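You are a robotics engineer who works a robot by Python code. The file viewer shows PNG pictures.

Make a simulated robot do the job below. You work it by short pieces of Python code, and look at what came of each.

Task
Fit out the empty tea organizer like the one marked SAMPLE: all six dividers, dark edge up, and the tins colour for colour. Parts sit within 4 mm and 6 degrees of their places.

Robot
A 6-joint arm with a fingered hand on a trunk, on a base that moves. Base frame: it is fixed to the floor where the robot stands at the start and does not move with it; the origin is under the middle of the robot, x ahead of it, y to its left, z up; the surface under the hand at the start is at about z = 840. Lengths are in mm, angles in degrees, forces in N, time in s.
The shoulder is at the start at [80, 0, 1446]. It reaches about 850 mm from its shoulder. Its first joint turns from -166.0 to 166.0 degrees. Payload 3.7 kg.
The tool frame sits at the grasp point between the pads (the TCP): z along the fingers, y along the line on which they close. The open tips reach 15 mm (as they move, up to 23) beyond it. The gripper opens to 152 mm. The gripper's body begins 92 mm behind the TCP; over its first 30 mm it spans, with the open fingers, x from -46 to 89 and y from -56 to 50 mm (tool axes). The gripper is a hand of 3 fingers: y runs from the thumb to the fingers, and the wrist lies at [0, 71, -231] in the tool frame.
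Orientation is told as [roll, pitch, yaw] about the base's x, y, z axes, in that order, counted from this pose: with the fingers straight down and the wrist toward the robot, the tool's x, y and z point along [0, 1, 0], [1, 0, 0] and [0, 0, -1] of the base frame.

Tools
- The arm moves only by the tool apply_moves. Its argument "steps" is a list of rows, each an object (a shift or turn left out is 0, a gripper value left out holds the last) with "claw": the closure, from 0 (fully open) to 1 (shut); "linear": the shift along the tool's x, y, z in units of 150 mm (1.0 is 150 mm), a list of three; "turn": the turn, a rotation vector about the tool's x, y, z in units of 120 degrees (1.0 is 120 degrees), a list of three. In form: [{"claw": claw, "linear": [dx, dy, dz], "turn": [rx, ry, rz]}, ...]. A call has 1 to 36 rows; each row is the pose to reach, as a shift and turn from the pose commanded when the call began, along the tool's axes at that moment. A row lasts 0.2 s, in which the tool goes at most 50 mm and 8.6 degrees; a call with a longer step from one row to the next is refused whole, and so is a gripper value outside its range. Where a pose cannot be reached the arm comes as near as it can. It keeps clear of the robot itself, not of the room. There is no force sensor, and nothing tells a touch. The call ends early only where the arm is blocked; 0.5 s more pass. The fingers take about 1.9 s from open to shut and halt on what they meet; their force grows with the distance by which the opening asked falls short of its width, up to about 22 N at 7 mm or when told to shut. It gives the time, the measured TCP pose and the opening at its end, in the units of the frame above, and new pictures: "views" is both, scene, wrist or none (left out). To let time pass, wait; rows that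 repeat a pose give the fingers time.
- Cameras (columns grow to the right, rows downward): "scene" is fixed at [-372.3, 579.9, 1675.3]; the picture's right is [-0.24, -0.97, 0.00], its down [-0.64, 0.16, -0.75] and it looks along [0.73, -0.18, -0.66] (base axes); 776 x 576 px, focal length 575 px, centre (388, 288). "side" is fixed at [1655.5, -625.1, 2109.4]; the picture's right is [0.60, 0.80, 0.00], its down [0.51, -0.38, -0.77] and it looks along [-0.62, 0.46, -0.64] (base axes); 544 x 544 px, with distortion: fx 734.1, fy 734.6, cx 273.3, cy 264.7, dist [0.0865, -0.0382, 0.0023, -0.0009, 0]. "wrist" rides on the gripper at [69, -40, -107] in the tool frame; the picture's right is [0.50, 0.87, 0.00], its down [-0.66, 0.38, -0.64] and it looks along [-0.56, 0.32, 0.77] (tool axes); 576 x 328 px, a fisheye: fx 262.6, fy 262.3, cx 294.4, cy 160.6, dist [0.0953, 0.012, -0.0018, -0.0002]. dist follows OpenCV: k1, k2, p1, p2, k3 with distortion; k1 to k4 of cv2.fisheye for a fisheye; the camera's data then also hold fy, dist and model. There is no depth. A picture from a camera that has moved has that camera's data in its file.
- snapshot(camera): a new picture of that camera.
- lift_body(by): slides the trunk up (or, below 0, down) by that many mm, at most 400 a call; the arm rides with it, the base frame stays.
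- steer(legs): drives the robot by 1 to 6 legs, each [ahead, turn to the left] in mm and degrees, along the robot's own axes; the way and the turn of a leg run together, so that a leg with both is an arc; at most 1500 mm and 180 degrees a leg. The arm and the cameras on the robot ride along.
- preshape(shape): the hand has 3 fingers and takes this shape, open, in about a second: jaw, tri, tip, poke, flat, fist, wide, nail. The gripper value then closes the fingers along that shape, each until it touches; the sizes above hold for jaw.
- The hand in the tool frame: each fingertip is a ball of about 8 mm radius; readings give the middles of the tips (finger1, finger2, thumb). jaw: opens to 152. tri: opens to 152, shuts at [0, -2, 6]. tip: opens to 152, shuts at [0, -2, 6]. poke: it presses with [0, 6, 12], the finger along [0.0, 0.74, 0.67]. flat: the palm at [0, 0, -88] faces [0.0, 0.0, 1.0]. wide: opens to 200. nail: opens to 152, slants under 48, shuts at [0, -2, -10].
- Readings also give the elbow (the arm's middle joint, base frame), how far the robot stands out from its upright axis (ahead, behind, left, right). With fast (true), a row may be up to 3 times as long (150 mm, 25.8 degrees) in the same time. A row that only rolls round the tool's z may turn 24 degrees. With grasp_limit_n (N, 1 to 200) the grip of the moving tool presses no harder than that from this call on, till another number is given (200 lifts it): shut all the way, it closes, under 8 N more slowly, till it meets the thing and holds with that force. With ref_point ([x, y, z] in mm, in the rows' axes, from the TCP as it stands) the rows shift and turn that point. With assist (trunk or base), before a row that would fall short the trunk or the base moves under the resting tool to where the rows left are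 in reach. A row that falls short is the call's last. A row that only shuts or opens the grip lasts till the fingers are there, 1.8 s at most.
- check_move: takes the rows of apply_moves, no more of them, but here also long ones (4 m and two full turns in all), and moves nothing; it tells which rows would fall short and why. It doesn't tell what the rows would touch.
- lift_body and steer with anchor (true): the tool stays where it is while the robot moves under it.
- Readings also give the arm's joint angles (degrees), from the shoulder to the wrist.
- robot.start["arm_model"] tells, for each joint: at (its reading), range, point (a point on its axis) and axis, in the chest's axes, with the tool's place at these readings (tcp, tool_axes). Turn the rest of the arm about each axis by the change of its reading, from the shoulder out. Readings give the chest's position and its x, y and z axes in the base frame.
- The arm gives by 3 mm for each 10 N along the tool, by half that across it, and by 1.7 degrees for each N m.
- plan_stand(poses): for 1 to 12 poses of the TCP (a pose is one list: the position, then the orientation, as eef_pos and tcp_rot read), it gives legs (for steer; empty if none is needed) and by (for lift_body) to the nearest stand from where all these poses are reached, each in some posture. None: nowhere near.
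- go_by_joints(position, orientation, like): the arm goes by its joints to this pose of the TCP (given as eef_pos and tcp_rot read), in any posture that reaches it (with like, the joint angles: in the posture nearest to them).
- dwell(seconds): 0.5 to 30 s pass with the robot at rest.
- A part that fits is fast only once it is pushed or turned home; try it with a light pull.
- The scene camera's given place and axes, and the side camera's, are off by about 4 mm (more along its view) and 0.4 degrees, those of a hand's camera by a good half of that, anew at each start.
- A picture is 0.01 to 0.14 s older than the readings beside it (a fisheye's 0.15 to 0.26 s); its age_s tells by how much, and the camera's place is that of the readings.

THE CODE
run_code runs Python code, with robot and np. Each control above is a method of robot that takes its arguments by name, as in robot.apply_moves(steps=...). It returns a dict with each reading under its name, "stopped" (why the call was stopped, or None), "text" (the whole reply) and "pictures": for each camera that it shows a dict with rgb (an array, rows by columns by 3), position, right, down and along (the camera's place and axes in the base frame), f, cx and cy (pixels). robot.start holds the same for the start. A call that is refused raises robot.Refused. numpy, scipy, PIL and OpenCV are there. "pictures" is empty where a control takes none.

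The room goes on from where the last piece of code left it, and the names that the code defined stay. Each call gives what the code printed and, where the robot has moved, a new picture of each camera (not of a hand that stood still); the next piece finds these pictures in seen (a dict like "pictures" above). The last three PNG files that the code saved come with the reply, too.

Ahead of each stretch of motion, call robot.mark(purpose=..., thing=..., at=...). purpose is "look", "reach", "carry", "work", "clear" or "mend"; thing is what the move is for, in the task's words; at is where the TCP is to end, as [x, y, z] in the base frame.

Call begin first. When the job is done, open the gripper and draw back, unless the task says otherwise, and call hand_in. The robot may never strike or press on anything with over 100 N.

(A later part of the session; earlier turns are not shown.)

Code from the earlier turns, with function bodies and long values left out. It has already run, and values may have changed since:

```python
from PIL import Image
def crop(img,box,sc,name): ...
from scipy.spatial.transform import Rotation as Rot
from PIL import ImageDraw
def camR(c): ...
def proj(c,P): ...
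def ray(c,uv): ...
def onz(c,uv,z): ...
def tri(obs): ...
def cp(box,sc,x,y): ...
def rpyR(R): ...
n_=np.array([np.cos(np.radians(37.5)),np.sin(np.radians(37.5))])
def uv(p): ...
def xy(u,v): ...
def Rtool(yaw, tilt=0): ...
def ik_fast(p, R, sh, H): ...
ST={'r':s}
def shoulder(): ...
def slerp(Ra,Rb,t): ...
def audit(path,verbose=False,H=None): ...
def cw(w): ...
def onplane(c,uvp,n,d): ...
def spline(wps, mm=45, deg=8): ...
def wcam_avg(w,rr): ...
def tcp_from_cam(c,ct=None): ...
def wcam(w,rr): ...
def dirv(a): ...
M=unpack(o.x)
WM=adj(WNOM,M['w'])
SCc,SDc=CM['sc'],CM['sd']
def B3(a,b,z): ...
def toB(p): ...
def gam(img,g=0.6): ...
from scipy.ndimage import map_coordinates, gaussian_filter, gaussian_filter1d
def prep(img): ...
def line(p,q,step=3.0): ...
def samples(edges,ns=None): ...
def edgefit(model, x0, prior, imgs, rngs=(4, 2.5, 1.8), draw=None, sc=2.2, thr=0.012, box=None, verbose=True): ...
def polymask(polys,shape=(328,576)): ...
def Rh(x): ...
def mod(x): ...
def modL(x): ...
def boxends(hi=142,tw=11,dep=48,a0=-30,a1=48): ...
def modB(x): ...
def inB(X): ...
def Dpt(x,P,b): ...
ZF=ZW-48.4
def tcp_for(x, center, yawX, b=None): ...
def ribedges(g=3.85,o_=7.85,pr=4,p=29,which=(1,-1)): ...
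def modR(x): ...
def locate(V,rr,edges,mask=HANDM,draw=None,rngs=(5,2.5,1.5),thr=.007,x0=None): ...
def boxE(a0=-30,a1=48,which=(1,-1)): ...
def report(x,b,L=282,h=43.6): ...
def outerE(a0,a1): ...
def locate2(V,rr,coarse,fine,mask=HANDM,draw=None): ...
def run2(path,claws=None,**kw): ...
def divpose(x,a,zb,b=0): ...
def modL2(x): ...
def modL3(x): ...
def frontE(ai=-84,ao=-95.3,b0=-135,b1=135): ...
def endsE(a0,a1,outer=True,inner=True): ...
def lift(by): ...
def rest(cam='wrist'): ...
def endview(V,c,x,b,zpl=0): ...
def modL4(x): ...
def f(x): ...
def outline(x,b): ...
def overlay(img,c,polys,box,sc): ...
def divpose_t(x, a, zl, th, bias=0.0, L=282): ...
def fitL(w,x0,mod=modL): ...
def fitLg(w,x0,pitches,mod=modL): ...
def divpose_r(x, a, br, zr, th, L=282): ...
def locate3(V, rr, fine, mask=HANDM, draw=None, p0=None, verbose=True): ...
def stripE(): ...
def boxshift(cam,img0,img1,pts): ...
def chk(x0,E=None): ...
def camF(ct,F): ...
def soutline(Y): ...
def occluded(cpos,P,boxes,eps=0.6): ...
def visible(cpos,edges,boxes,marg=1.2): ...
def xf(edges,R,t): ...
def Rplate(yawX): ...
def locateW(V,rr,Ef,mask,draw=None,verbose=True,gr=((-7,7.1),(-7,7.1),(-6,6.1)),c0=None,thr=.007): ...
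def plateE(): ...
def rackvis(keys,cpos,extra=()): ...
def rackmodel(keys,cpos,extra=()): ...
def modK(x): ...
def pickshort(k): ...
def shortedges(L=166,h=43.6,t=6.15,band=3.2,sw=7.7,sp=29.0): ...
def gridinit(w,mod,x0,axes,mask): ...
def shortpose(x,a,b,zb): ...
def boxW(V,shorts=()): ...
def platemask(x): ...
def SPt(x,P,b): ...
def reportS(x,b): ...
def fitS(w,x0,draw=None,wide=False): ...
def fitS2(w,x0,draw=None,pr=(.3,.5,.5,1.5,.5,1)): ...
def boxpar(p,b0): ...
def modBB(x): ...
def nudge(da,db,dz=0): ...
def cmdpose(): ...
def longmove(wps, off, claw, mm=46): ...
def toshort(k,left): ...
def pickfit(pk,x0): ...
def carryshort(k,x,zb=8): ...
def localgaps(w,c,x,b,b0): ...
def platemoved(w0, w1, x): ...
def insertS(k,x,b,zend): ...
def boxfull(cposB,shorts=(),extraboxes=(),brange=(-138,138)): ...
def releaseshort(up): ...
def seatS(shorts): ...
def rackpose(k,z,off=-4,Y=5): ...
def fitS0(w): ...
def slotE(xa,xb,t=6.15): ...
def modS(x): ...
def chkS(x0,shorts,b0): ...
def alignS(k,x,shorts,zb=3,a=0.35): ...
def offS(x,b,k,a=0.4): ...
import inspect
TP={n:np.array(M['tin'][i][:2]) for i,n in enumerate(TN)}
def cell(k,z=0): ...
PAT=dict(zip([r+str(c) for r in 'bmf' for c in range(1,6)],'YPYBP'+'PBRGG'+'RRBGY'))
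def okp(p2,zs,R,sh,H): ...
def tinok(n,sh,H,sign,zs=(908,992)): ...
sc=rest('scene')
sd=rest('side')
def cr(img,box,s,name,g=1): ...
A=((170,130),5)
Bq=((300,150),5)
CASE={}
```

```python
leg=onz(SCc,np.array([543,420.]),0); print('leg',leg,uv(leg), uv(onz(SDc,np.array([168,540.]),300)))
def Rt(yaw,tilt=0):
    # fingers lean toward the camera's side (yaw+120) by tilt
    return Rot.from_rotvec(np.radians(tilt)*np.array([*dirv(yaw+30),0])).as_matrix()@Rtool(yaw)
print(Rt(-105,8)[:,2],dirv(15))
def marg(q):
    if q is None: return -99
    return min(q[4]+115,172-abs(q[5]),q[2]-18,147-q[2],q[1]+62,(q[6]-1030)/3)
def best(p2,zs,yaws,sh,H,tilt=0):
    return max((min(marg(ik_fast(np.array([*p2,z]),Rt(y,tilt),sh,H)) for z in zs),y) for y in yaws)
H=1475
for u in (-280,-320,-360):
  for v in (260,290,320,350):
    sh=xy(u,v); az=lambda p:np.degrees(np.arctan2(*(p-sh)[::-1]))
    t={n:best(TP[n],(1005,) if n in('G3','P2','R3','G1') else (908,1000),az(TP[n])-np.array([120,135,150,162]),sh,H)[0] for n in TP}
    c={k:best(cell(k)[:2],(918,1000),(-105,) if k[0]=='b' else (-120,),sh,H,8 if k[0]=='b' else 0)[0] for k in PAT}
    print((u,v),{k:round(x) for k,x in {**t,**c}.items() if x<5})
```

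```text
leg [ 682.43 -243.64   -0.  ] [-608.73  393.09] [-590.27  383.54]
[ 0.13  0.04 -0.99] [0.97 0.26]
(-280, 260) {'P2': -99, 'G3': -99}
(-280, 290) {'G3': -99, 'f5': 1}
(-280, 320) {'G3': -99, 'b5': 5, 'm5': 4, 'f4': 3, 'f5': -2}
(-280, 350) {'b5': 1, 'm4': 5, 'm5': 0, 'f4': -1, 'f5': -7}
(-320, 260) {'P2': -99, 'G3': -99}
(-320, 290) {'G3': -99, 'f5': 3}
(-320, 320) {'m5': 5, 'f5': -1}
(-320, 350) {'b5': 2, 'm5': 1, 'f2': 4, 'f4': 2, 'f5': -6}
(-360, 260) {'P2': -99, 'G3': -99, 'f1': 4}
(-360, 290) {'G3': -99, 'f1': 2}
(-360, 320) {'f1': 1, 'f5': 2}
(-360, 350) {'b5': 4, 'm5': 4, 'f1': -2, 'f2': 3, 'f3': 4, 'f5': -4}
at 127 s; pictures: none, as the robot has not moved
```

```python
sh=shoulder()
for H in (1440,1475):
  for y in (-135,-140,-145):
    print(H,y,[ik_fast(np.array([*TP['Y3'],z]),Rt(y,8),sh,H) for z in (908,1000)])
  print(H,'b1',[ik_fast(cell('b1',z),Rt(-106,8),sh,H) for z in (918,1000)])
  print(H,'b2',[ik_fast(cell('b2',z),Rt(-106,8),sh,H) for z in (918,1000)])
  print(H,'P1',[ik_fast(np.array([*TP['P1'],z]),Rt(-110,8),sh,H) for z in (908,1000)])
print(M['zt'],M['z0'])
```

```text
1440 -135 [array([  25.53,   14.38,   86.14,   10.08,  -57.13,  155.87, 1118.03]), array([  25.53,   17.71,  101.69,    8.72,  -75.76,  159.21, 1125.46])]
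1440 -140 [array([  26.72,   14.41,   86.1 ,    4.99,  -56.32,  163.08, 1118.09]), array([  26.72,   17.73,  101.65,    4.29,  -75.13,  164.74, 1125.52])]
1440 -145 [array([  27.89,   14.59,   85.84,   -0.21,  -55.99,  170.38, 1118.46]), array([  27.89,   17.89,  101.4 ,   -0.18,  -74.85,  170.31, 1125.9 ])]
1440 b1 [array([  -7.62,   36.99,   50.37,   43.73,  -77.14,   89.61, 1188.42]), array([  -7.62,   36.61,   68.97,   42.38,  -90.5 ,  102.09, 1186.85])]
1440 b2 [array([ -13.55,   45.5 ,   33.5 ,   45.5 ,  -75.33,   79.24, 1225.71]), array([ -13.55,   42.02,   58.55,   43.63,  -90.79,   94.44, 1209.84])]
1440 P1 [array([  16.29,  -23.24,  124.97,   32.44,  -70.85,  121.49, 1112.5 ]), array([  16.29,  -18.53,  142.75,   30.45,  -90.11,  133.33, 1105.19])]
1475 -135 [array([  25.53,   14.48,   78.39,   11.12,  -49.62,  154.12, 1153.24]), array([  25.53,   15.87,   96.49,    9.07,  -68.81,  158.07, 1156.22])]
1475 -140 [array([  26.72,   14.52,   78.35,    5.52,  -48.71,  162.2 , 1153.3 ]), array([  26.72,   15.9 ,   96.45,    4.47,  -68.12,  164.18, 1156.29])]
1475 -145 [array([  27.89,   14.7 ,   78.07,   -0.23,  -48.34,  170.42, 1153.7 ]), array([  27.89,   16.07,   96.2 ,   -0.19,  -67.82,  170.33, 1156.66])]
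1475 b1 [array([  -7.62,   40.18,   36.27,   46.06,  -69.39,   81.56, 1236.78]), array([  -7.62,   36.04,   62.41,   42.56,  -85.24,   97.27, 1219.58])]
1475 b2 [None, array([ -13.55,   42.17,   50.66,   43.82,  -85.19,   89.09, 1245.49])]
1475 P1 [array([  16.29,  -23.27,  117.39,   34.16,  -64.48,  116.98, 1147.56]), array([  16.29,  -21.24,  136.34,   30.76,  -82.25,  128.68, 1144.12])]
912.0282353050876 841.9396580291701
at 127 s; pictures: none, as the robot has not moved
```

```python
releaseshort(168); bb=seatS((87,29,-29,-87)); print(toB(bb[0]),toB(ST['est'][0]))
w=rest(); cr(w['rgb'],(120,0,460,200),3.5,'b.png',.7);
```

```text
t 127.6 pos [715.0, -78.6, 902.9] rot [2.1, -0.4, -135.5] w 20.9 q [72.6, 46.6, 0.0, 58.2, 36.3, -88.0, 113.0] H [126.1, 52.4, 1307.2] stopped None
  tips [[16.2, 9.5, 5.9], [-16.5, 9.9, 6.1], [0.2, -17.7, 5.8]]
t 130.1 pos [715.2, -79.0, 1068.7] rot [2.0, -0.3, -135.5] w 18.9 q [72.6, 46.5, 0.0, 59.1, 36.3, -88.6, 113.4] H [126.0, 53.7, 1472.8] stopped None
  tips [[15.7, 9.5, 5.7], [-16.7, 9.1, 5.6], [-0.4, -17.8, 6.9]]
 cam dev [ 3.17 -4.33 -3.46  0.43  0.    0.17] sd [0.41 0.59 0.21 0.11 0.07 0.04]
[   3.91  -81.38 1068.59] [   2.64  -79.09 1069.13]
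at 130 s; pictures: scene, wrist, side, c.png, b.png
```

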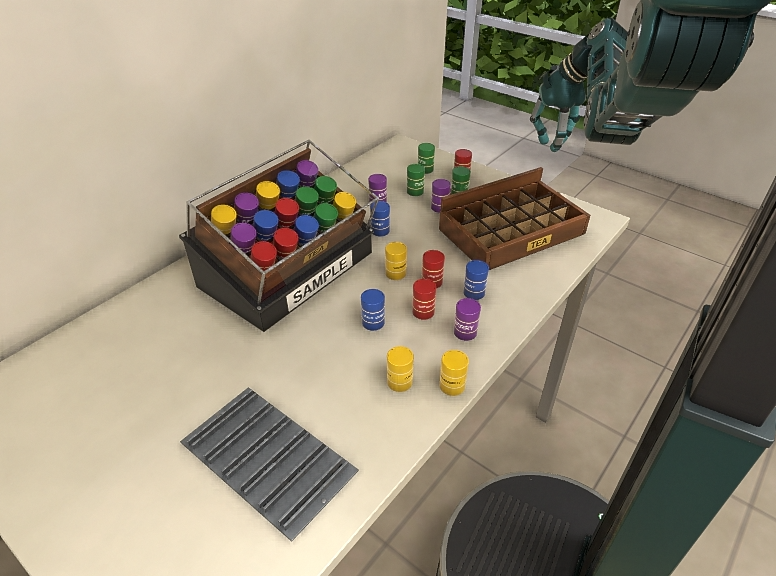

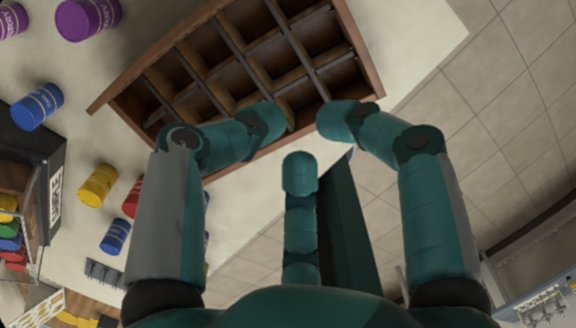

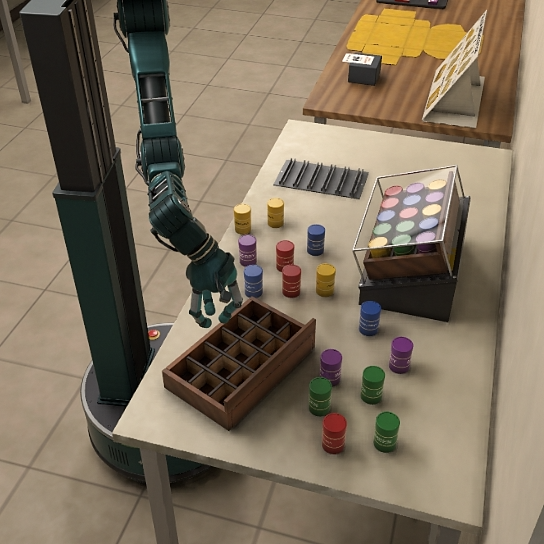

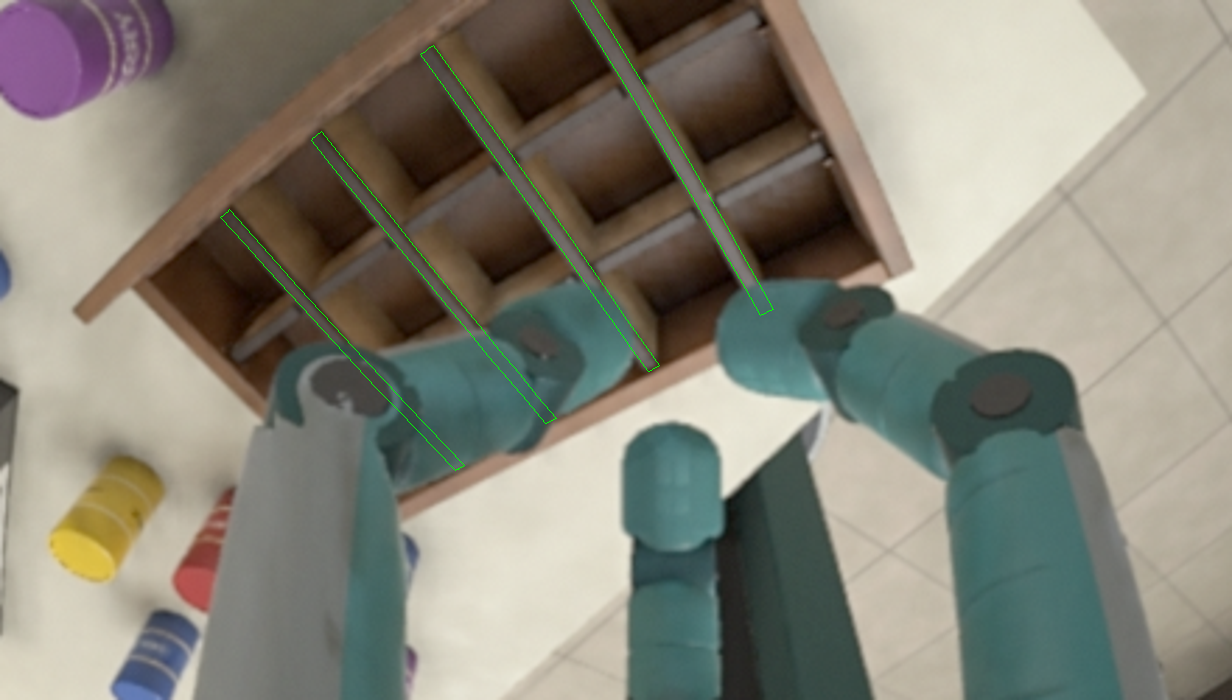

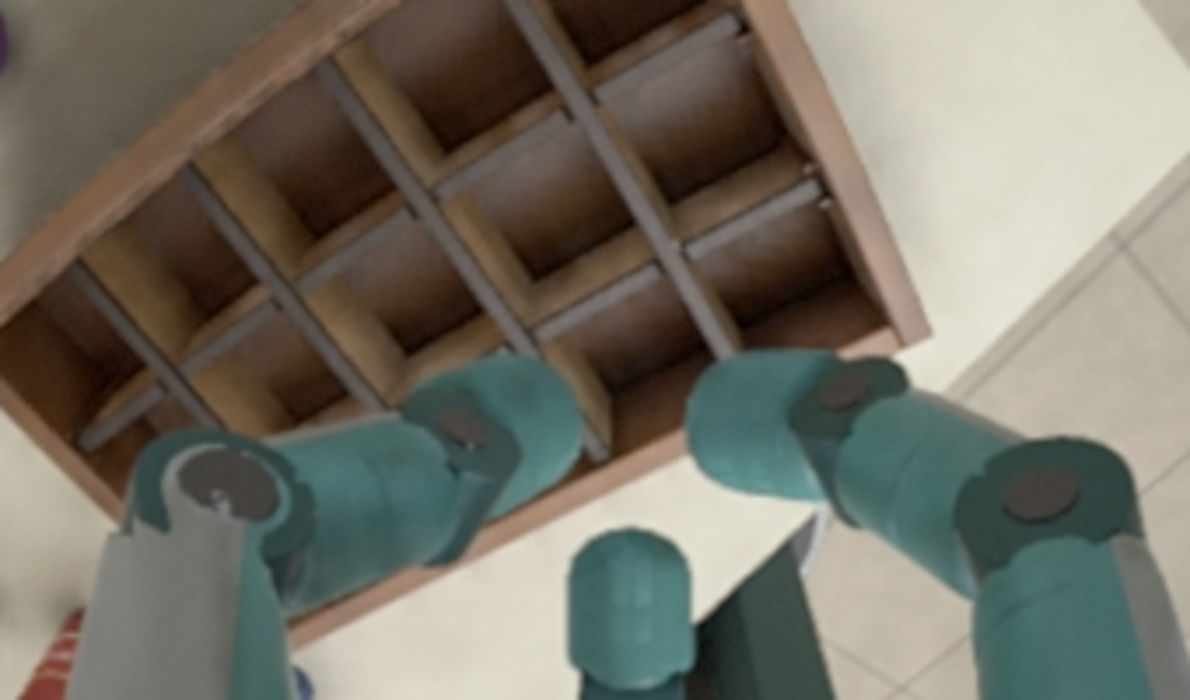

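```python
from scipy.spatial import cKDTree
ex=CASE['FL']-CASE['FR']; ey=CASE['BR']-CASE['FR']; nz=np.cross(ey,ex); nz/=np.linalg.norm(nz); nz*=np.sign(nz[2])
g=lambda n:np.linspace(0,1,n)
pts=[CASE['FR']+ex*s+ey*t for s in g(110) for t in g(70)]
pts+=[CASE['FR']+ex*s-nz*d for s in g(110) for d in np.arange(0,110,3.)]
pts+=[CASE['FR']+ex*s+ey*t-nz*d for s in (0,1) for t in g(70) for d in np.arange(0,110,3.)]
pts+=[np.array([*xy(u,769),z]) for u in np.arange(-146,196,4.) for z in np.arange(840,906,4.)]
pts+=[np.array([*xy(-146,v),z]) for v in np.arange(769,990,4.) for z in np.arange(840,906+(v-769)*.36,4.)]
KC=cKDTree(pts)
FD=[np.array([.866,.5,0]),np.array([-.866,.5,0]),np.array([0,-1.,0])]
def handsph(w):
    S=[]
    for i,d in enumerate(FD):
        rt=w/2+8; ch=[(rt,6),(rt+(12 if i==2 else 17),-11),(58+.33*(w-39),-42),(42,-100)]
        for j,(a,b) in enumerate(zip(ch[:-1],ch[1:])):
            for t in g(6): S.append([*(d*(a[0]+(b[0]-a[0])*t)+[0,0,a[1]+(b[1]-a[1])*t]),10+(j>0)])
    S+=[[72,-42,-111,17],[0,0,-120,56],[0,35,-190,45],[0,71,-231,50]]
    return np.array(S)
def clr(path,w,placed=(),table=None,skip=None):
    S=handsph(w); out={}
    for i,(p,R) in enumerate(path):
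        C=p+S[:,:3]@R.T; d={}
        d['case']=KC.query(C)[0]-2-S[:,3]
        Cb=np.array([toB(c) for c in C]); 
        def bx(c,h): return np.linalg.norm(np.maximum(np.abs(Cb-c)-h,0),axis=1)-S[:,3]
        d['board']=bx([92,0,890],[3.7,153.3,44]); d['box']=bx([0,0,870],[95,153.3,27.7])
        def cy(c,zt): return np.hypot(np.maximum(np.linalg.norm(C[:,:2]-c[:2],axis=1)-23,0),np.maximum(C[:,2]-zt,0))-S[:,3]
        for k in placed: d[k]=cy(cell(k),919.5)
        for n in (table or ()):
            if n!=skip: d[n]=cy(TP[n],912)
        for k,v in d.items():
            j=np.argmin(v)
            if k not in out or v[j]<out[k][0]: out[k]=(round(v[j],1),i,int(j))
    return {k:(float(v[0]),v[1],v[2]) for k,v in out.items() if v[0]<25}
def gpose(c,ztop,yaw,tilt,depth=8):
    # pose that puts the middle of the three tips on the tin's axis, depth under its top
    R=Rt(yaw,tilt); return np.array([c[0],c[1],ztop-depth])-R@[0,0,6],R
for y in (-108,-115,-122,-130):
  for t in (8,11):
    g0=gpose(TP['Y3'],912,y,t); print(y,t,[clr([(g0[0]+[0,0,z],g0[1])],56)  for z in (0,22)])
for t in (0,8,11):
  for up in (0,4):
    g0=gpose(cell('b2'),919.5+up,-107,t); print('b2',t,up,clr([g0],46,['b1']),clr([g0],52,['b1']))
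```

```text
-108 8 [{'case': (9.7, 0, 54)}, {'case': (16.2, 0, 47)}]
-108 11 [{'case': (14.1, 0, 54)}, {'case': (18.1, 0, 47)}]
-115 8 [{'case': (13.8, 0, 54)}, {'case': (12.0, 0, 47)}]
-115 11 [{'case': (17.2, 0, 54)}, {'case': (13.7, 0, 47)}]
-122 8 [{'case': (15.8, 0, 47)}, {'case': (8.5, 0, 47)}]
-122 11 [{'case': (17.4, 0, 47)}, {'case': (10.0, 0, 47)}]
-130 8 [{'case': (12.7, 0, 47)}, {'case': (5.4, 0, 47)}]
-130 11 [{'case': (14.1, 0, 47)}, {'case': (6.8, 0, 47)}]
b2 0 0 {'board': (-5.6, 0, 43), 'box': (3.8, 0, 0), 'b1': (-0.1, 0, 39)} {'board': (-7.1, 0, 43), 'box': (3.8, 0, 0), 'b1': (-1.0, 0, 39)}
b2 0 4 {'board': (-3.9, 0, 43), 'box': (7.8, 0, 0), 'b1': (0.9, 0, 38)} {'board': (-5.4, 0, 42), 'box': (7.8, 0, 0), 'b1': (-0.2, 0, 38)}
b2 8 0 {'board': (-1.5, 0, 43), 'box': (-0.5, 0, 18), 'b1': (-0.2, 0, 39)} {'board': (-2.9, 0, 42), 'box': (-0.9, 0, 18), 'b1': (-1.2, 0, 38)}
b2 8 4 {'board': (-1.2, 0, 42), 'box': (3.5, 0, 18), 'b1': (1.1, 0, 38)} {'board': (-2.7, 0, 42), 'box': (3.1, 0, 18), 'b1': (0.1, 0, 37)}
b2 11 0 {'board': (-0.2, 0, 42), 'box': (-2.1, 0, 18), 'b1': (-0.2, 0, 38)} {'board': (-1.8, 0, 42), 'box': (-2.7, 0, 18), 'b1': (-1.3, 0, 38)}
b2 11 4 {'board': (0.0, 0, 42), 'box': (1.9, 0, 18), 'b1': (1.3, 0, 37)} {'board': (-1.4, 0, 42), 'box': (1.3, 0, 18), 'b1': (0.1, 0, 37)}
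at 130 s; pictures: none, as the robot has not moved
```

```python
TABLE=set(TP); PLACED=[]
OFFT=np.array([1,-3.5,-1.])
g0=gpose(TP['Y3'],912,-113,10); hv=(g0[0]+np.array([*(-12*n_),33]),g0[1])
wps=[(np.array([625,150,1015.]),slerp(Rtool(-135),hv[1],.7)),(hv[0]+np.array([*(-28*n_),22])+[0,-15,0],hv[1]),hv]
path=spline([ST['est']]+wps,46); print(clr(path,58,PLACED,TABLE),audit(path))
robot.mark(purpose='reach',thing='yellow tin',at=g0[0].tolist())
r=longmove(wps,OFFT,cw(58)); w=rest(); cr(w['rgb'],(100,0,480,260),3.3,'a.png',.8);
```

```text
rows 10 bad [] min [ -23.23    7.73   70.43   28.92  -93.76  115.92 1139.25] max [  20.18   40.    103.23   37.42  -65.34  126.41 1233.8 ]
{'case': (21.4, 9, 47), 'Y3': (18.5, 9, 36)} True
rows 10 bad [] min [ -22.98    7.77   71.46   28.55  -93.78  116.54 1139.3 ] max [  20.74   39.57  103.48   37.26  -65.24  127.05 1231.97]
t 132.7 pos [595.5, 313.7, 947.4] rot [8.4, 5.0, -112.9] w 56.3 q [25.8, 13.0, 0.0, 89.0, 28.3, -65.7, 127.8] H [125.7, 53.4, 1472.8] stopped None
  tips [[33.2, 19.5, 5.8], [-33.2, 19.2, 6.3], [0.2, -36.5, 7.5]]
at 133 s; pictures: scene, wrist, side, a.png
```

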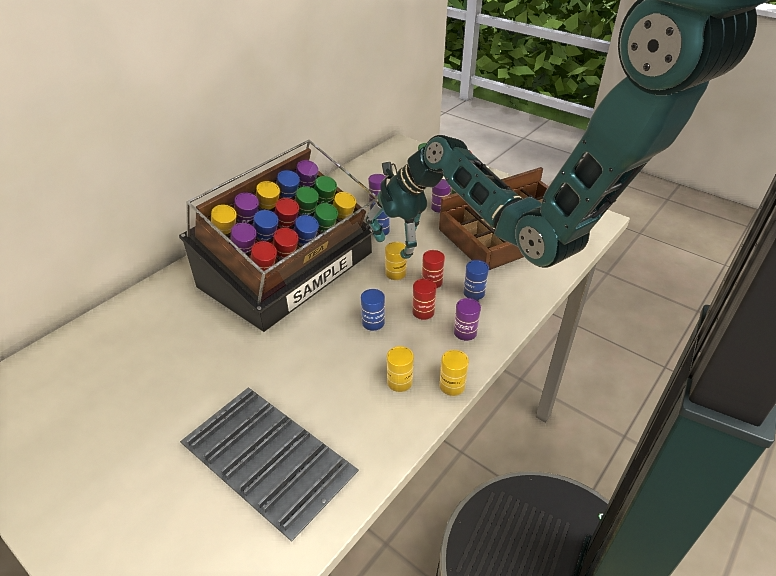

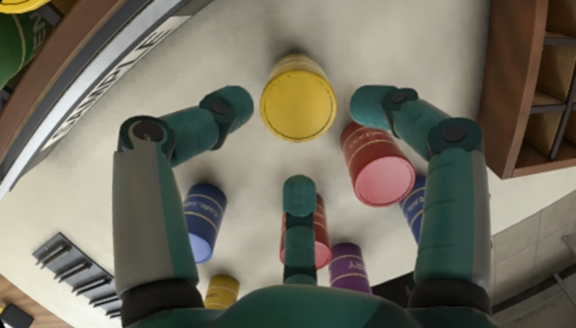

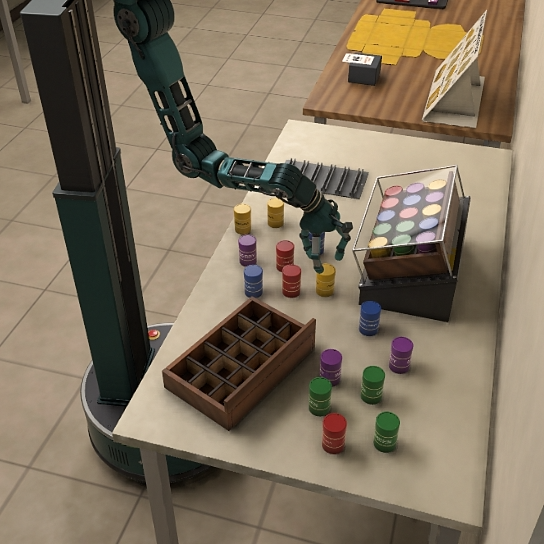

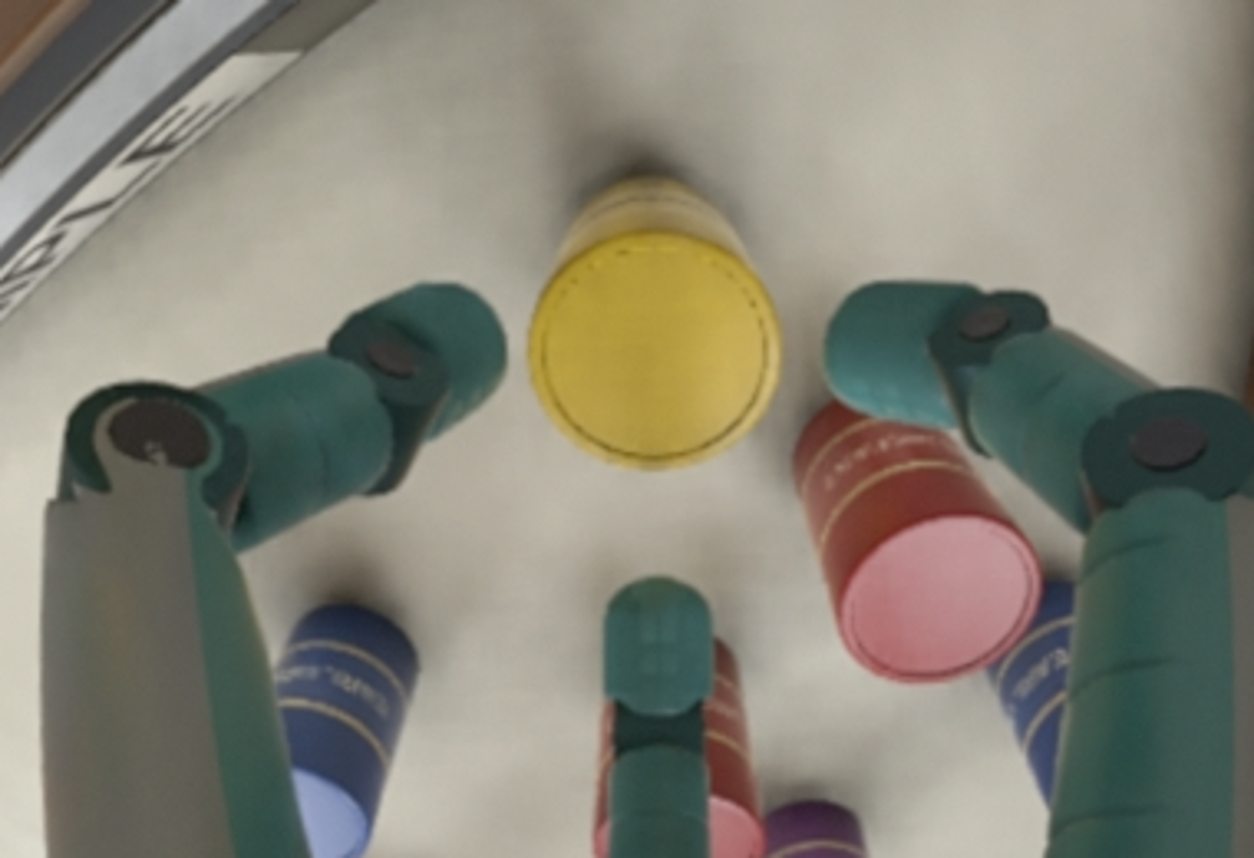

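```python
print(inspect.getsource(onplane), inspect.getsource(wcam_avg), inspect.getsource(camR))
Aa=((100,0),3.3)
for nm,i,px in [('thumb distal',2,(393,355)),('thumb knuckle',2,(160,432)),('f1 distal',0,(985,320)),('f1 knuckle',0,(1167,441))]:
    d=FD[i]; lat=np.cross([0,0,1],d); lat*=np.sign(lat@WM['position'])
    for hw in (9,10.5,12):
        v=ray(WM,cp(*Aa,*px)); t=(hw-WM['position']@lat)/(v@lat); P=WM['position']+t*v; print(nm,hw,round(P@d,1),round(P[2],1))
def ring(c,r,z,a0=0,a1=360,n=48):
    a=np.radians(np.linspace(a0,a1,n,endpoint=(a1-a0<360))); 
    return ('p',np.stack([c[0]+r*np.cos(a),c[1]+r*np.sin(a),np.full(n,z)],1),np.stack([-np.sin(a),np.cos(a),0*a],1),n)
def tinedges(cpos,top,R,r=23.,h=70.,rb=None):
    # in the tin's own frame: top middle at 0, z up
    o=R.T@(cpos-top); az=np.degrees(np.arctan2(o[1],o[0])); da=np.degrees(np.arccos(min(r/np.hypot(*o[:2]),.99))); rb=rb or r
    E=[ring((0,0),r-.3,-.7,az+da+5,az+360-da-5,30),ring((0,0),r-.6,-.4,az-da+5,az+da-5,18)]
    for s in (1,-1):
        d=dirv(az+s*da); E.append(('l',np.array([*(r*d),-4]),np.array([*(r*d),-16]),5)); E.append(('l',np.array([*(rb*d),-24]),np.array([*(rb*d),-h+4]),10))
    E.append(ring((0,0),rb-.3,-h+.5,az-da+8,az+da-8,14))
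    return xf(E,R,top)
c=wcam(w,ST['r'])
def mod(x): return [(c,tinedges(c['position'],x[:3],np.eye(3),x[3],x[4],x[5]))]
x,s=edgefit(mod,[*TP['Y3'],912,23,70,23],[5,5,5,0,0,0],[(w['rgb'],None)],rngs=(8,5,3,2),verbose=False); print(x,s)
x,s=edgefit(mod,x,[5,5,5,0,3,1],[(w['rgb'],None)],rngs=(2,1.5),draw='a.png',box=(230,30,370,160),sc=7); print(x,s)
x2,s=edgefit(mod,[*x[:2],912,*x[3:]],[5,5,0,2,3,1],[(w['rgb'],None)],rngs=(3,2,1.5)); print(x2,s)
print(tcp_from_cam(c)[0],ST['est'][0])
```

```text
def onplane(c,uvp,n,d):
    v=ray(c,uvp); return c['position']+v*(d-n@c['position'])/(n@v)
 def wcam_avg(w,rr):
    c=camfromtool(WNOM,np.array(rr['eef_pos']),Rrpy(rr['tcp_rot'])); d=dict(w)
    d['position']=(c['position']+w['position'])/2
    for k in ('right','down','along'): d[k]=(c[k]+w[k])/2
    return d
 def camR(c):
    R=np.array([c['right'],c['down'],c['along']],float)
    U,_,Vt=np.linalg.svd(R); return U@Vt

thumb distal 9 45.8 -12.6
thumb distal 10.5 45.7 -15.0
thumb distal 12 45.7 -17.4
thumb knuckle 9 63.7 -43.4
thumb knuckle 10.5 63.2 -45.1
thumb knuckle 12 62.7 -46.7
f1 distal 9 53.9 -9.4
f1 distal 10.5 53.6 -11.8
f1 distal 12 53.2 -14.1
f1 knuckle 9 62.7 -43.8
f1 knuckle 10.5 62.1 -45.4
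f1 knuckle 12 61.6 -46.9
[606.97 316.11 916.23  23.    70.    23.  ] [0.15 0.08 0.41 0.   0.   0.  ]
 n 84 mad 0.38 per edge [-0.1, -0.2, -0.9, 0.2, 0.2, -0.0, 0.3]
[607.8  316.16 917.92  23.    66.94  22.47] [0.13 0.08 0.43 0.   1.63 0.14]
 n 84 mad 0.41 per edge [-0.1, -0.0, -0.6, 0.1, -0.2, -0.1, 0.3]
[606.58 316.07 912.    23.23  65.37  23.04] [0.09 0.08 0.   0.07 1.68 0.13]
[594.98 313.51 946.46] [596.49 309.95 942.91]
at 133 s; pictures: a.png
```

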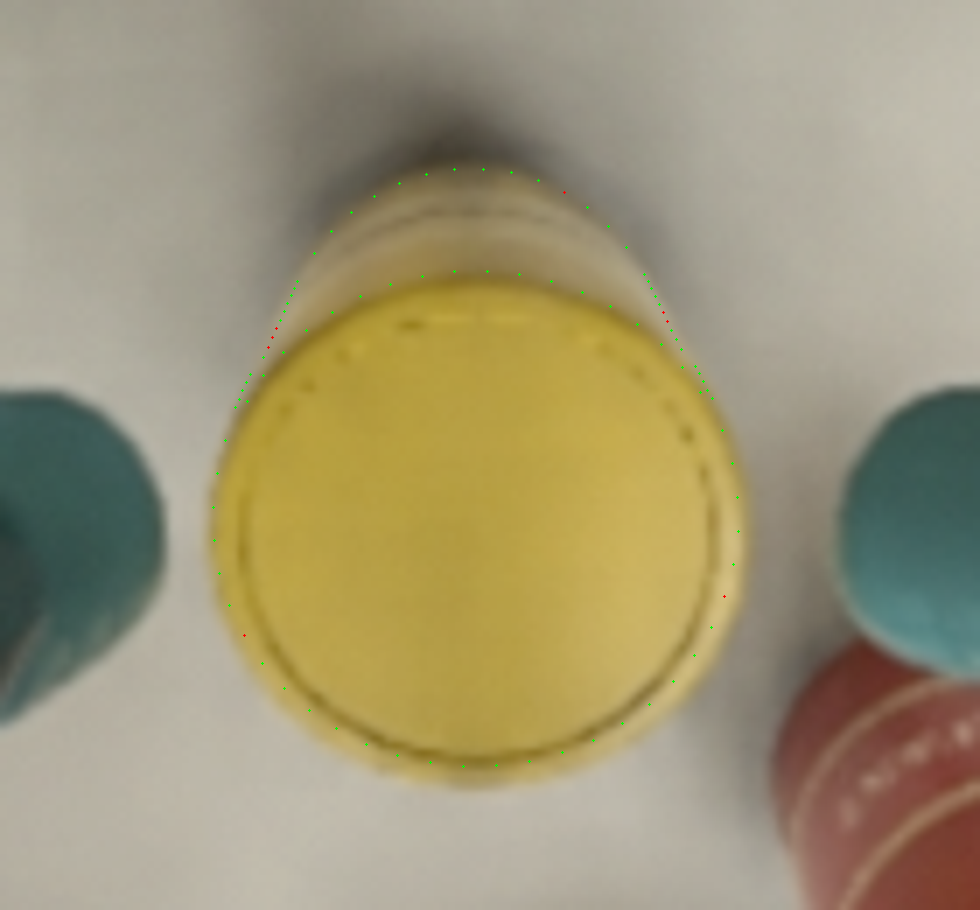

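```python
def chroma(rgb):
    I=rgb.astype(float); m=I.mean(2,keepdims=True); return np.clip(128+(I-m)*1.0,0,255)
ch=chroma(w['rgb'])
def mod(x): 
    E=tinedges(c['position'],x[:3],np.eye(3),x[3],x[4],x[5]); return [(c,[E[0]]+E[2:])]
x,s=edgefit(mod,[*TP['Y3'],912,23.5,70,23],[5,5,0,1,3,1],[(ch,None)],rngs=(6,4,3,2),thr=.004,verbose=True); print(x,s)
def drawE(img,c,E,box,sc,g=.8):
    I=Image.fromarray(gam(img,g)).crop(box); I=I.resize((int(I.width*sc),int(I.height*sc)),Image.BICUBIC); d=ImageDraw.Draw(I)
    for p in proj(c,samples(E)[0]):
        px,py=(p-np.array(box[:2])+.5)*sc; d.ellipse([px-1.3,py-1.3,px+1.3,py+1.3],fill=(0,255,255))
    return I
drawE(w['rgb'],c,tinedges(c['position'],x[:3],np.eye(3),*x[3:]),(230,30,370,160),7).save('a.png')
OPEN58=polymask([[(110,328),(110,150),(120,112),(195,103),(205,88),(245,80),(258,100),(252,128),(215,153),(180,172),(202,285),(282,283),(281,176),(318,172),(320,283),(408,290),(425,162),(395,135),(355,128),(346,100),(355,82),(418,84),(450,112),(486,118),(492,200),(496,328)]])
c2,b2=locateW(w,ST['r'],boxW(w,(87,29,-29,-87))+[line(B3(88.3,-150,933.9),B3(88.3,153,933.9))],OPEN58,draw='b.png',thr=.006); print(b2[0],tcp_from_cam(c)[0])
def modR(x): 
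    E=tinedges(c['position'],x[:3],np.eye(3),x[3],x[4],x[5]); return [(c,[E[0]]+E[2:])]
x,s=edgefit(modR,[*TP['R2'],912,23.5,70,23],[5,5,0,1,3,1],[(ch,OPEN58)],rngs=(6,4,3,2),thr=.004,verbose=True); print(x,s)
drawE(w['rgb'],c,tinedges(c['position'],x[:3],np.eye(3),*x[3:]),(320,100,440,220),7).save('c.png')
```

```text
n 73 mad 0.31 per edge [-0.0, -0.6, 0.2, 0.1, 0.6, -0.4]
[604.01 315.38 912.    24.38  77.68  24.08] [0.11 0.07 0.   0.07 1.76 0.14]
 n 195 mad 0.17 per edge [-0.3, 0.2, None, None, 0.2, -0.0, None, None, None, None, None, None, None, None, None, 0.0, -0.2, None, None, None, None, None, None, None, None, 0.2, -0.2, None, 0.1, None, None, None, None, None, None, None]
 cam dev [ 1.98 -2.25 -0.46  0.15 -0.07  0.09] sd [0.37 0.6  0.48 0.09 0.11 0.09]
[597.08 311.6  945.88] [594.98 313.51 946.46]
 n 63 mad 0.14 per edge [-0.1, -0.2, 0.1, 0.9, 0.2, -0.1]
[554.71 242.86 912.    24.51  75.5   24.1 ] [0.16 0.12 0.   0.1  0.75 0.12]
at 133 s; pictures: a.png, b.png, c.png
```

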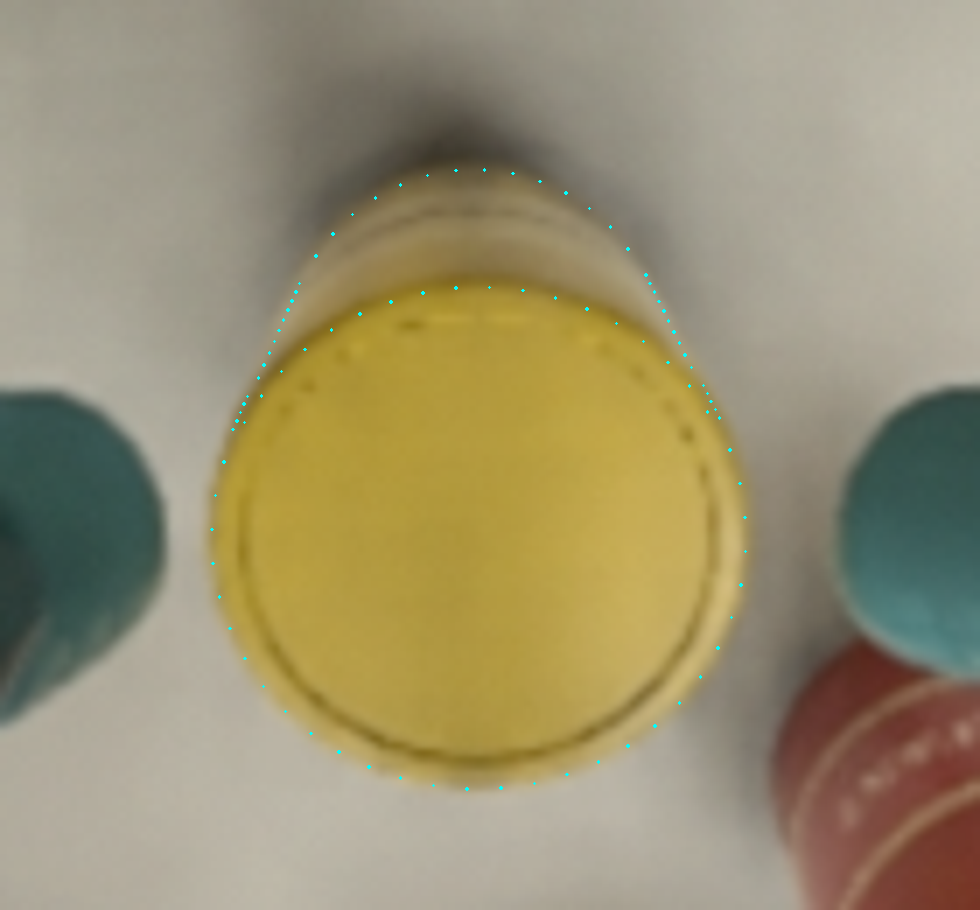

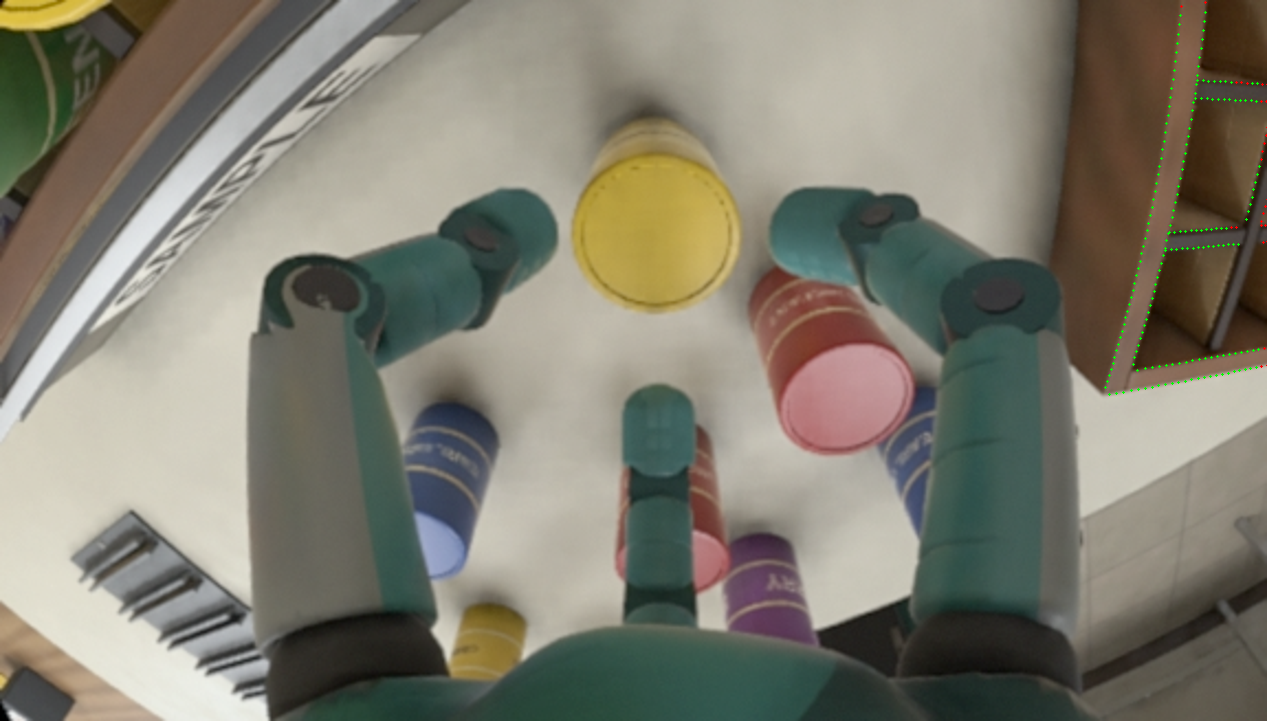

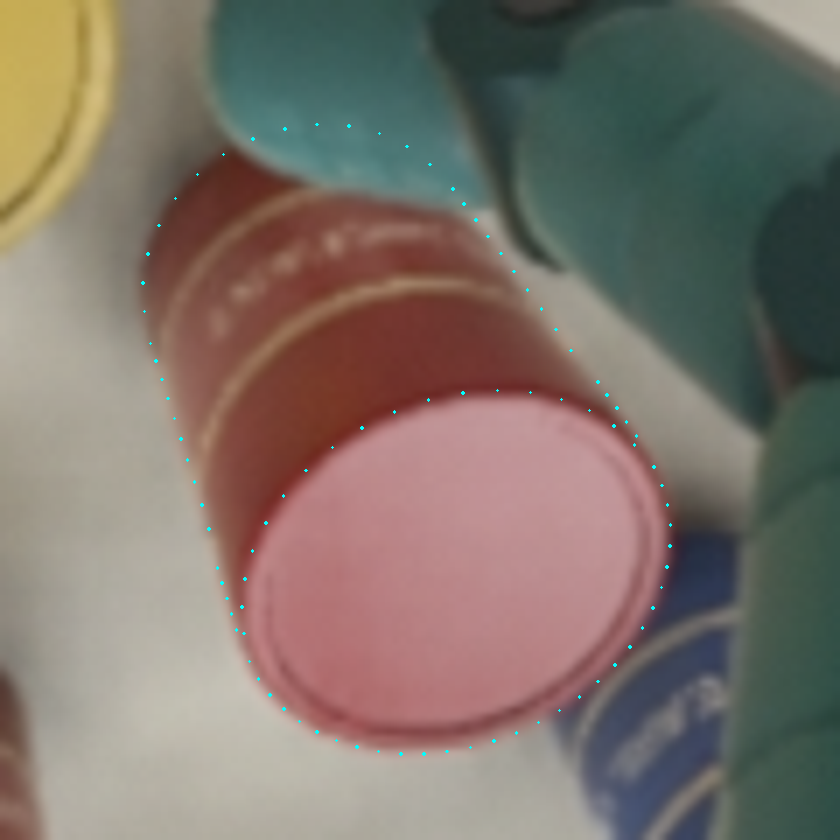

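```python
sc=rest('scene'); sd=rest('side'); chs,chd=chroma(sc['rgb']),chroma(sd['rgb'])
def sil(cpos,top,R,r,h):
    E=tinedges(cpos,top,R,r,h); return [E[0]]+E[2:]
for n in ['Y1','Y2','B1','G3','R3','G1','P2']:
    def mod(x): return [(cc,sil(cc['position'],x[:3],np.eye(3),x[3],x[4])) for cc in (SCc,SDc)]
    x,s=edgefit(mod,[*TP[n],914,23.7,73],[4,4,4,1,3],[(chs,None),(chd,None)],rngs=(2.5,2,1.5),thr=.004,verbose=False); print(n,x,s,TP[n],'bottom',x[2]-x[4])
for n in ['Y3','R2']:
    def mod(x): return [(c2,sil(c2['position'],x[:3],np.eye(3),x[3],x[2]-841.5))]
    x,s=edgefit(mod,[*TP[n],914,24],[4,4,4,1],[(ch,OPEN58)],rngs=(4,2.5,2,1.5),thr=.004,verbose=False); print(n,x,s,TP[n])
```

```text
Y1 [265.88 298.5  913.69  23.07  72.83] [0.23 0.15 0.31 0.14 0.64] [266.92 298.25] bottom 840.8596186773012
Y2 [298.28 390.15 913.61  22.95  72.56] [0.23 0.14 0.34 0.13 0.59] [299.16 389.82] bottom 841.0539610403694
B1 [464.72 402.37 913.27  22.86  73.75] [0.47 0.2  0.53 0.17 0.68] [464.53 402.1 ] bottom 839.5186365304069
G3 [1043.61  114.5   913.87   22.99   74.9 ] [0.27 0.31 0.4  0.17 0.89] [1042.8   115.06] bottom 838.9654215543603
R3 [983.99  25.16 915.76  23.21  73.26] [0.3  0.3  0.45 0.16 0.87] [982.48  26.94] bottom 842.5060894945595
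G1 [938.92 172.76 919.63  22.95  73.91] [0.29 0.29 0.5  0.18 0.75] [934.14 177.69] bottom 845.7205783899747
P2 [908.13 288.12 913.24  22.83  74.15] [0.24 0.24 0.3  0.18 0.82] [907.06 288.51] bottom 839.0946405568936
Y3 [607.7  313.69 916.9   23.45] [0.33 0.09 1.09 0.2 ] [607.04 317.39]
R2 [559.05 242.6  915.34  23.73] [0.29 0.23 0.51 0.13] [558.17 245.86]
at 133 s; pictures: none, as the robot has not moved
```

```python
TR,TH,ZT=23.6,74.,915.5
def handsph(w):
    S=[]
    for i,d in enumerate(FD):
        rt=w/2+8; ch=[(rt,6),(rt+(9.5 if i==2 else 16),-14 if i==2 else -11),(62.5+.27*(w-57),-45),(42,-100)]
        for j,(a,b) in enumerate(zip(ch[:-1],ch[1:])):
            for t in g(6): S.append([*(d*(a[0]+(b[0]-a[0])*t)+[0,0,a[1]+(b[1]-a[1])*t]),10+(j>0)])
    S+=[[72,-42,-111,17],[0,0,-120,56],[0,35,-190,45],[0,71,-231,50]]
    return np.array(S)
def clr(path,w,placed=None,table=None,skip=None,held=None):
    placed=PLACED if placed is None else placed; table=TABLE if table is None else table
    S=handsph(w); out={}
    if held is not None:
        top,Rr=held; S=np.vstack([S,[[*(top+Rr@[TR*np.cos(a),TR*np.sin(a),-z]),0] for a in np.arange(0,6.28,.3) for z in (TH,TH*.66,TH*.33,0)]])
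    for i,(p,R) in enumerate(path):
        C=p+S[:,:3]@R.T; d={}
        d['case']=KC.query(C)[0]-2-S[:,3]
        Cb=np.array([toB(c) for c in C]); 
        def bx(c,h): return np.linalg.norm(np.maximum(np.abs(Cb-c)-h,0),axis=1)-S[:,3]
        d['board']=bx([92,0,890],[3.7,153.3,44]); d['box']=bx([0,0,870],[95,153.3,27.7])
        def cy(c,zt): return np.hypot(np.maximum(np.linalg.norm(C[:,:2]-c[:2],axis=1)-TR,0),np.maximum(C[:,2]-zt,0))-S[:,3]
        for k in placed: d[k]=cy(cell(k),ZF+TH)
        for n in table:
            if n!=skip: d[n]=cy(TP[n],ZT)
        for k,v in d.items():
            j=np.argmin(v)
            if k not in out or v[j]<out[k][0]: out[k]=(round(v[j],1),i,int(j))
    return {k:(float(v[0]),v[1],v[2]) for k,v in out.items() if v[0]<20}
def findtin(n,w,mask,draw='a.png'):
    # the tin's top in the frame of the hand's readings
    c=wcam(w,ST['r']); ch=chroma(w['rgb']); I=prep(ch); t0=np.array([*TP[n],ZT])
    P,T,_=samples(sil(c['position'],t0,np.eye(3),TR,TH)); gx=gaussian_filter(I,(1,1,0),order=(0,1,0)); gy=gaussian_filter(I,(1,1,0),order=(1,0,0))
    bst=(-1,None)
    for dx in np.arange(-12,12.1,1):
        for dy in np.arange(-12,12.1,1):
            u=proj(c,P+[dx,dy,0]); t=proj(c,P+[dx,dy,0]+.2*T)-u; t/=np.linalg.norm(t,axis=1)[:,None]; X=np.clip(u[:,0].round().astype(int),0,575); Y=np.clip(u[:,1].round().astype(int),0,327)
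            s=(np.sqrt(np.linalg.norm(-gx[Y,X]*t[:,1:]+gy[Y,X]*t[:,:1],axis=1))*~mask[Y,X]).mean()
            if s>bst[0]: bst=(s,t0+[dx,dy,0])
    x,s=edgefit(lambda x:[(c,sil(c['position'],x,np.eye(3),TR,TH))],bst[1],[3,3,1.2],[(ch,mask)],rngs=(3,2,1.5),thr=.003)
    p,R=tcp_from_cam(c); print('tin',x,'sd',s,'vs map',x-t0,'from tcp',x-p)
    if draw: drawE(w['rgb'],c,tinedges(c['position'],x,np.eye(3),TR,TH),(200,10,400,190),3).save(draw)
    return x,(p,R)
t,b=findtin('Y3',w,OPEN58)
g0=gpose(t,t[2],-113,10,9); print(g0[0],b[0],rpyR(b[1]),rpyR(g0[1]))
g0=(g0[0],b[1]); path=[(g0[0]+[-1,-1,25],b[1]),(g0[0]+[0,0,16],b[1]),(g0[0]+[0,0,7],b[1]),g0]
print(clr(path,60,skip='Y3'),audit(path))
```

```text
n 71 mad 0.27 per edge [-0.1, -0.4, 0.0, -0.0, 0.7, -0.4]
tin [605.54 315.58 916.74] sd [0.14 0.07 0.33] vs map [-1.51 -1.81  1.24] from tcp [ 10.55   2.07 -29.72]
[604.5  315.45 913.65] [594.98 313.51 946.46] [   8.32    4.95 -112.9 ] [   8.68    4.98 -112.62]
rows 4 bad [] min [  20.4    14.1    79.77   29.14  -63.98  123.09 1150.24] max [  20.49   14.38   85.61   30.59  -59.12  126.15 1150.83]
{'case': (14.9, 0, 47)} True
at 133 s; pictures: a.png
```

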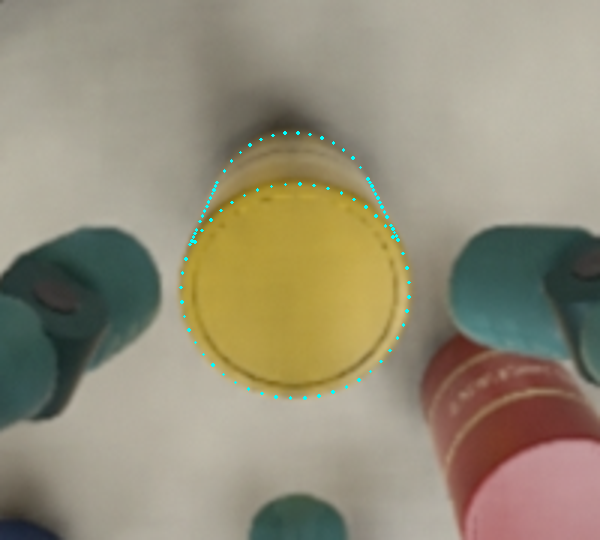

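```python
ST['est']=b; g0=(g0[0]-[0,0,.7],g0[1]); path[-1]=g0
r=run2(path+[g0],[cw(61)]*4+[1],grasp_limit_n=12)
w=rest(); cr(w['rgb'],(180,30,420,250),4,'a.png',.8);
```

```text
t 135.2 pos [603.3, 315.3, 911.2] rot [8.6, 5.0, -112.8] w 44.1 q [26.1, 14.2, 0.0, 79.3, 30.7, -58.4, 122.4] H [126.2, 53.8, 1472.8] stopped None
  tips [[25.7, 15.5, 5.6], [-25.9, 15.4, 5.8], [0.4, -28.8, 6.1]]
at 135 s; pictures: scene, wrist, side, a.png
```

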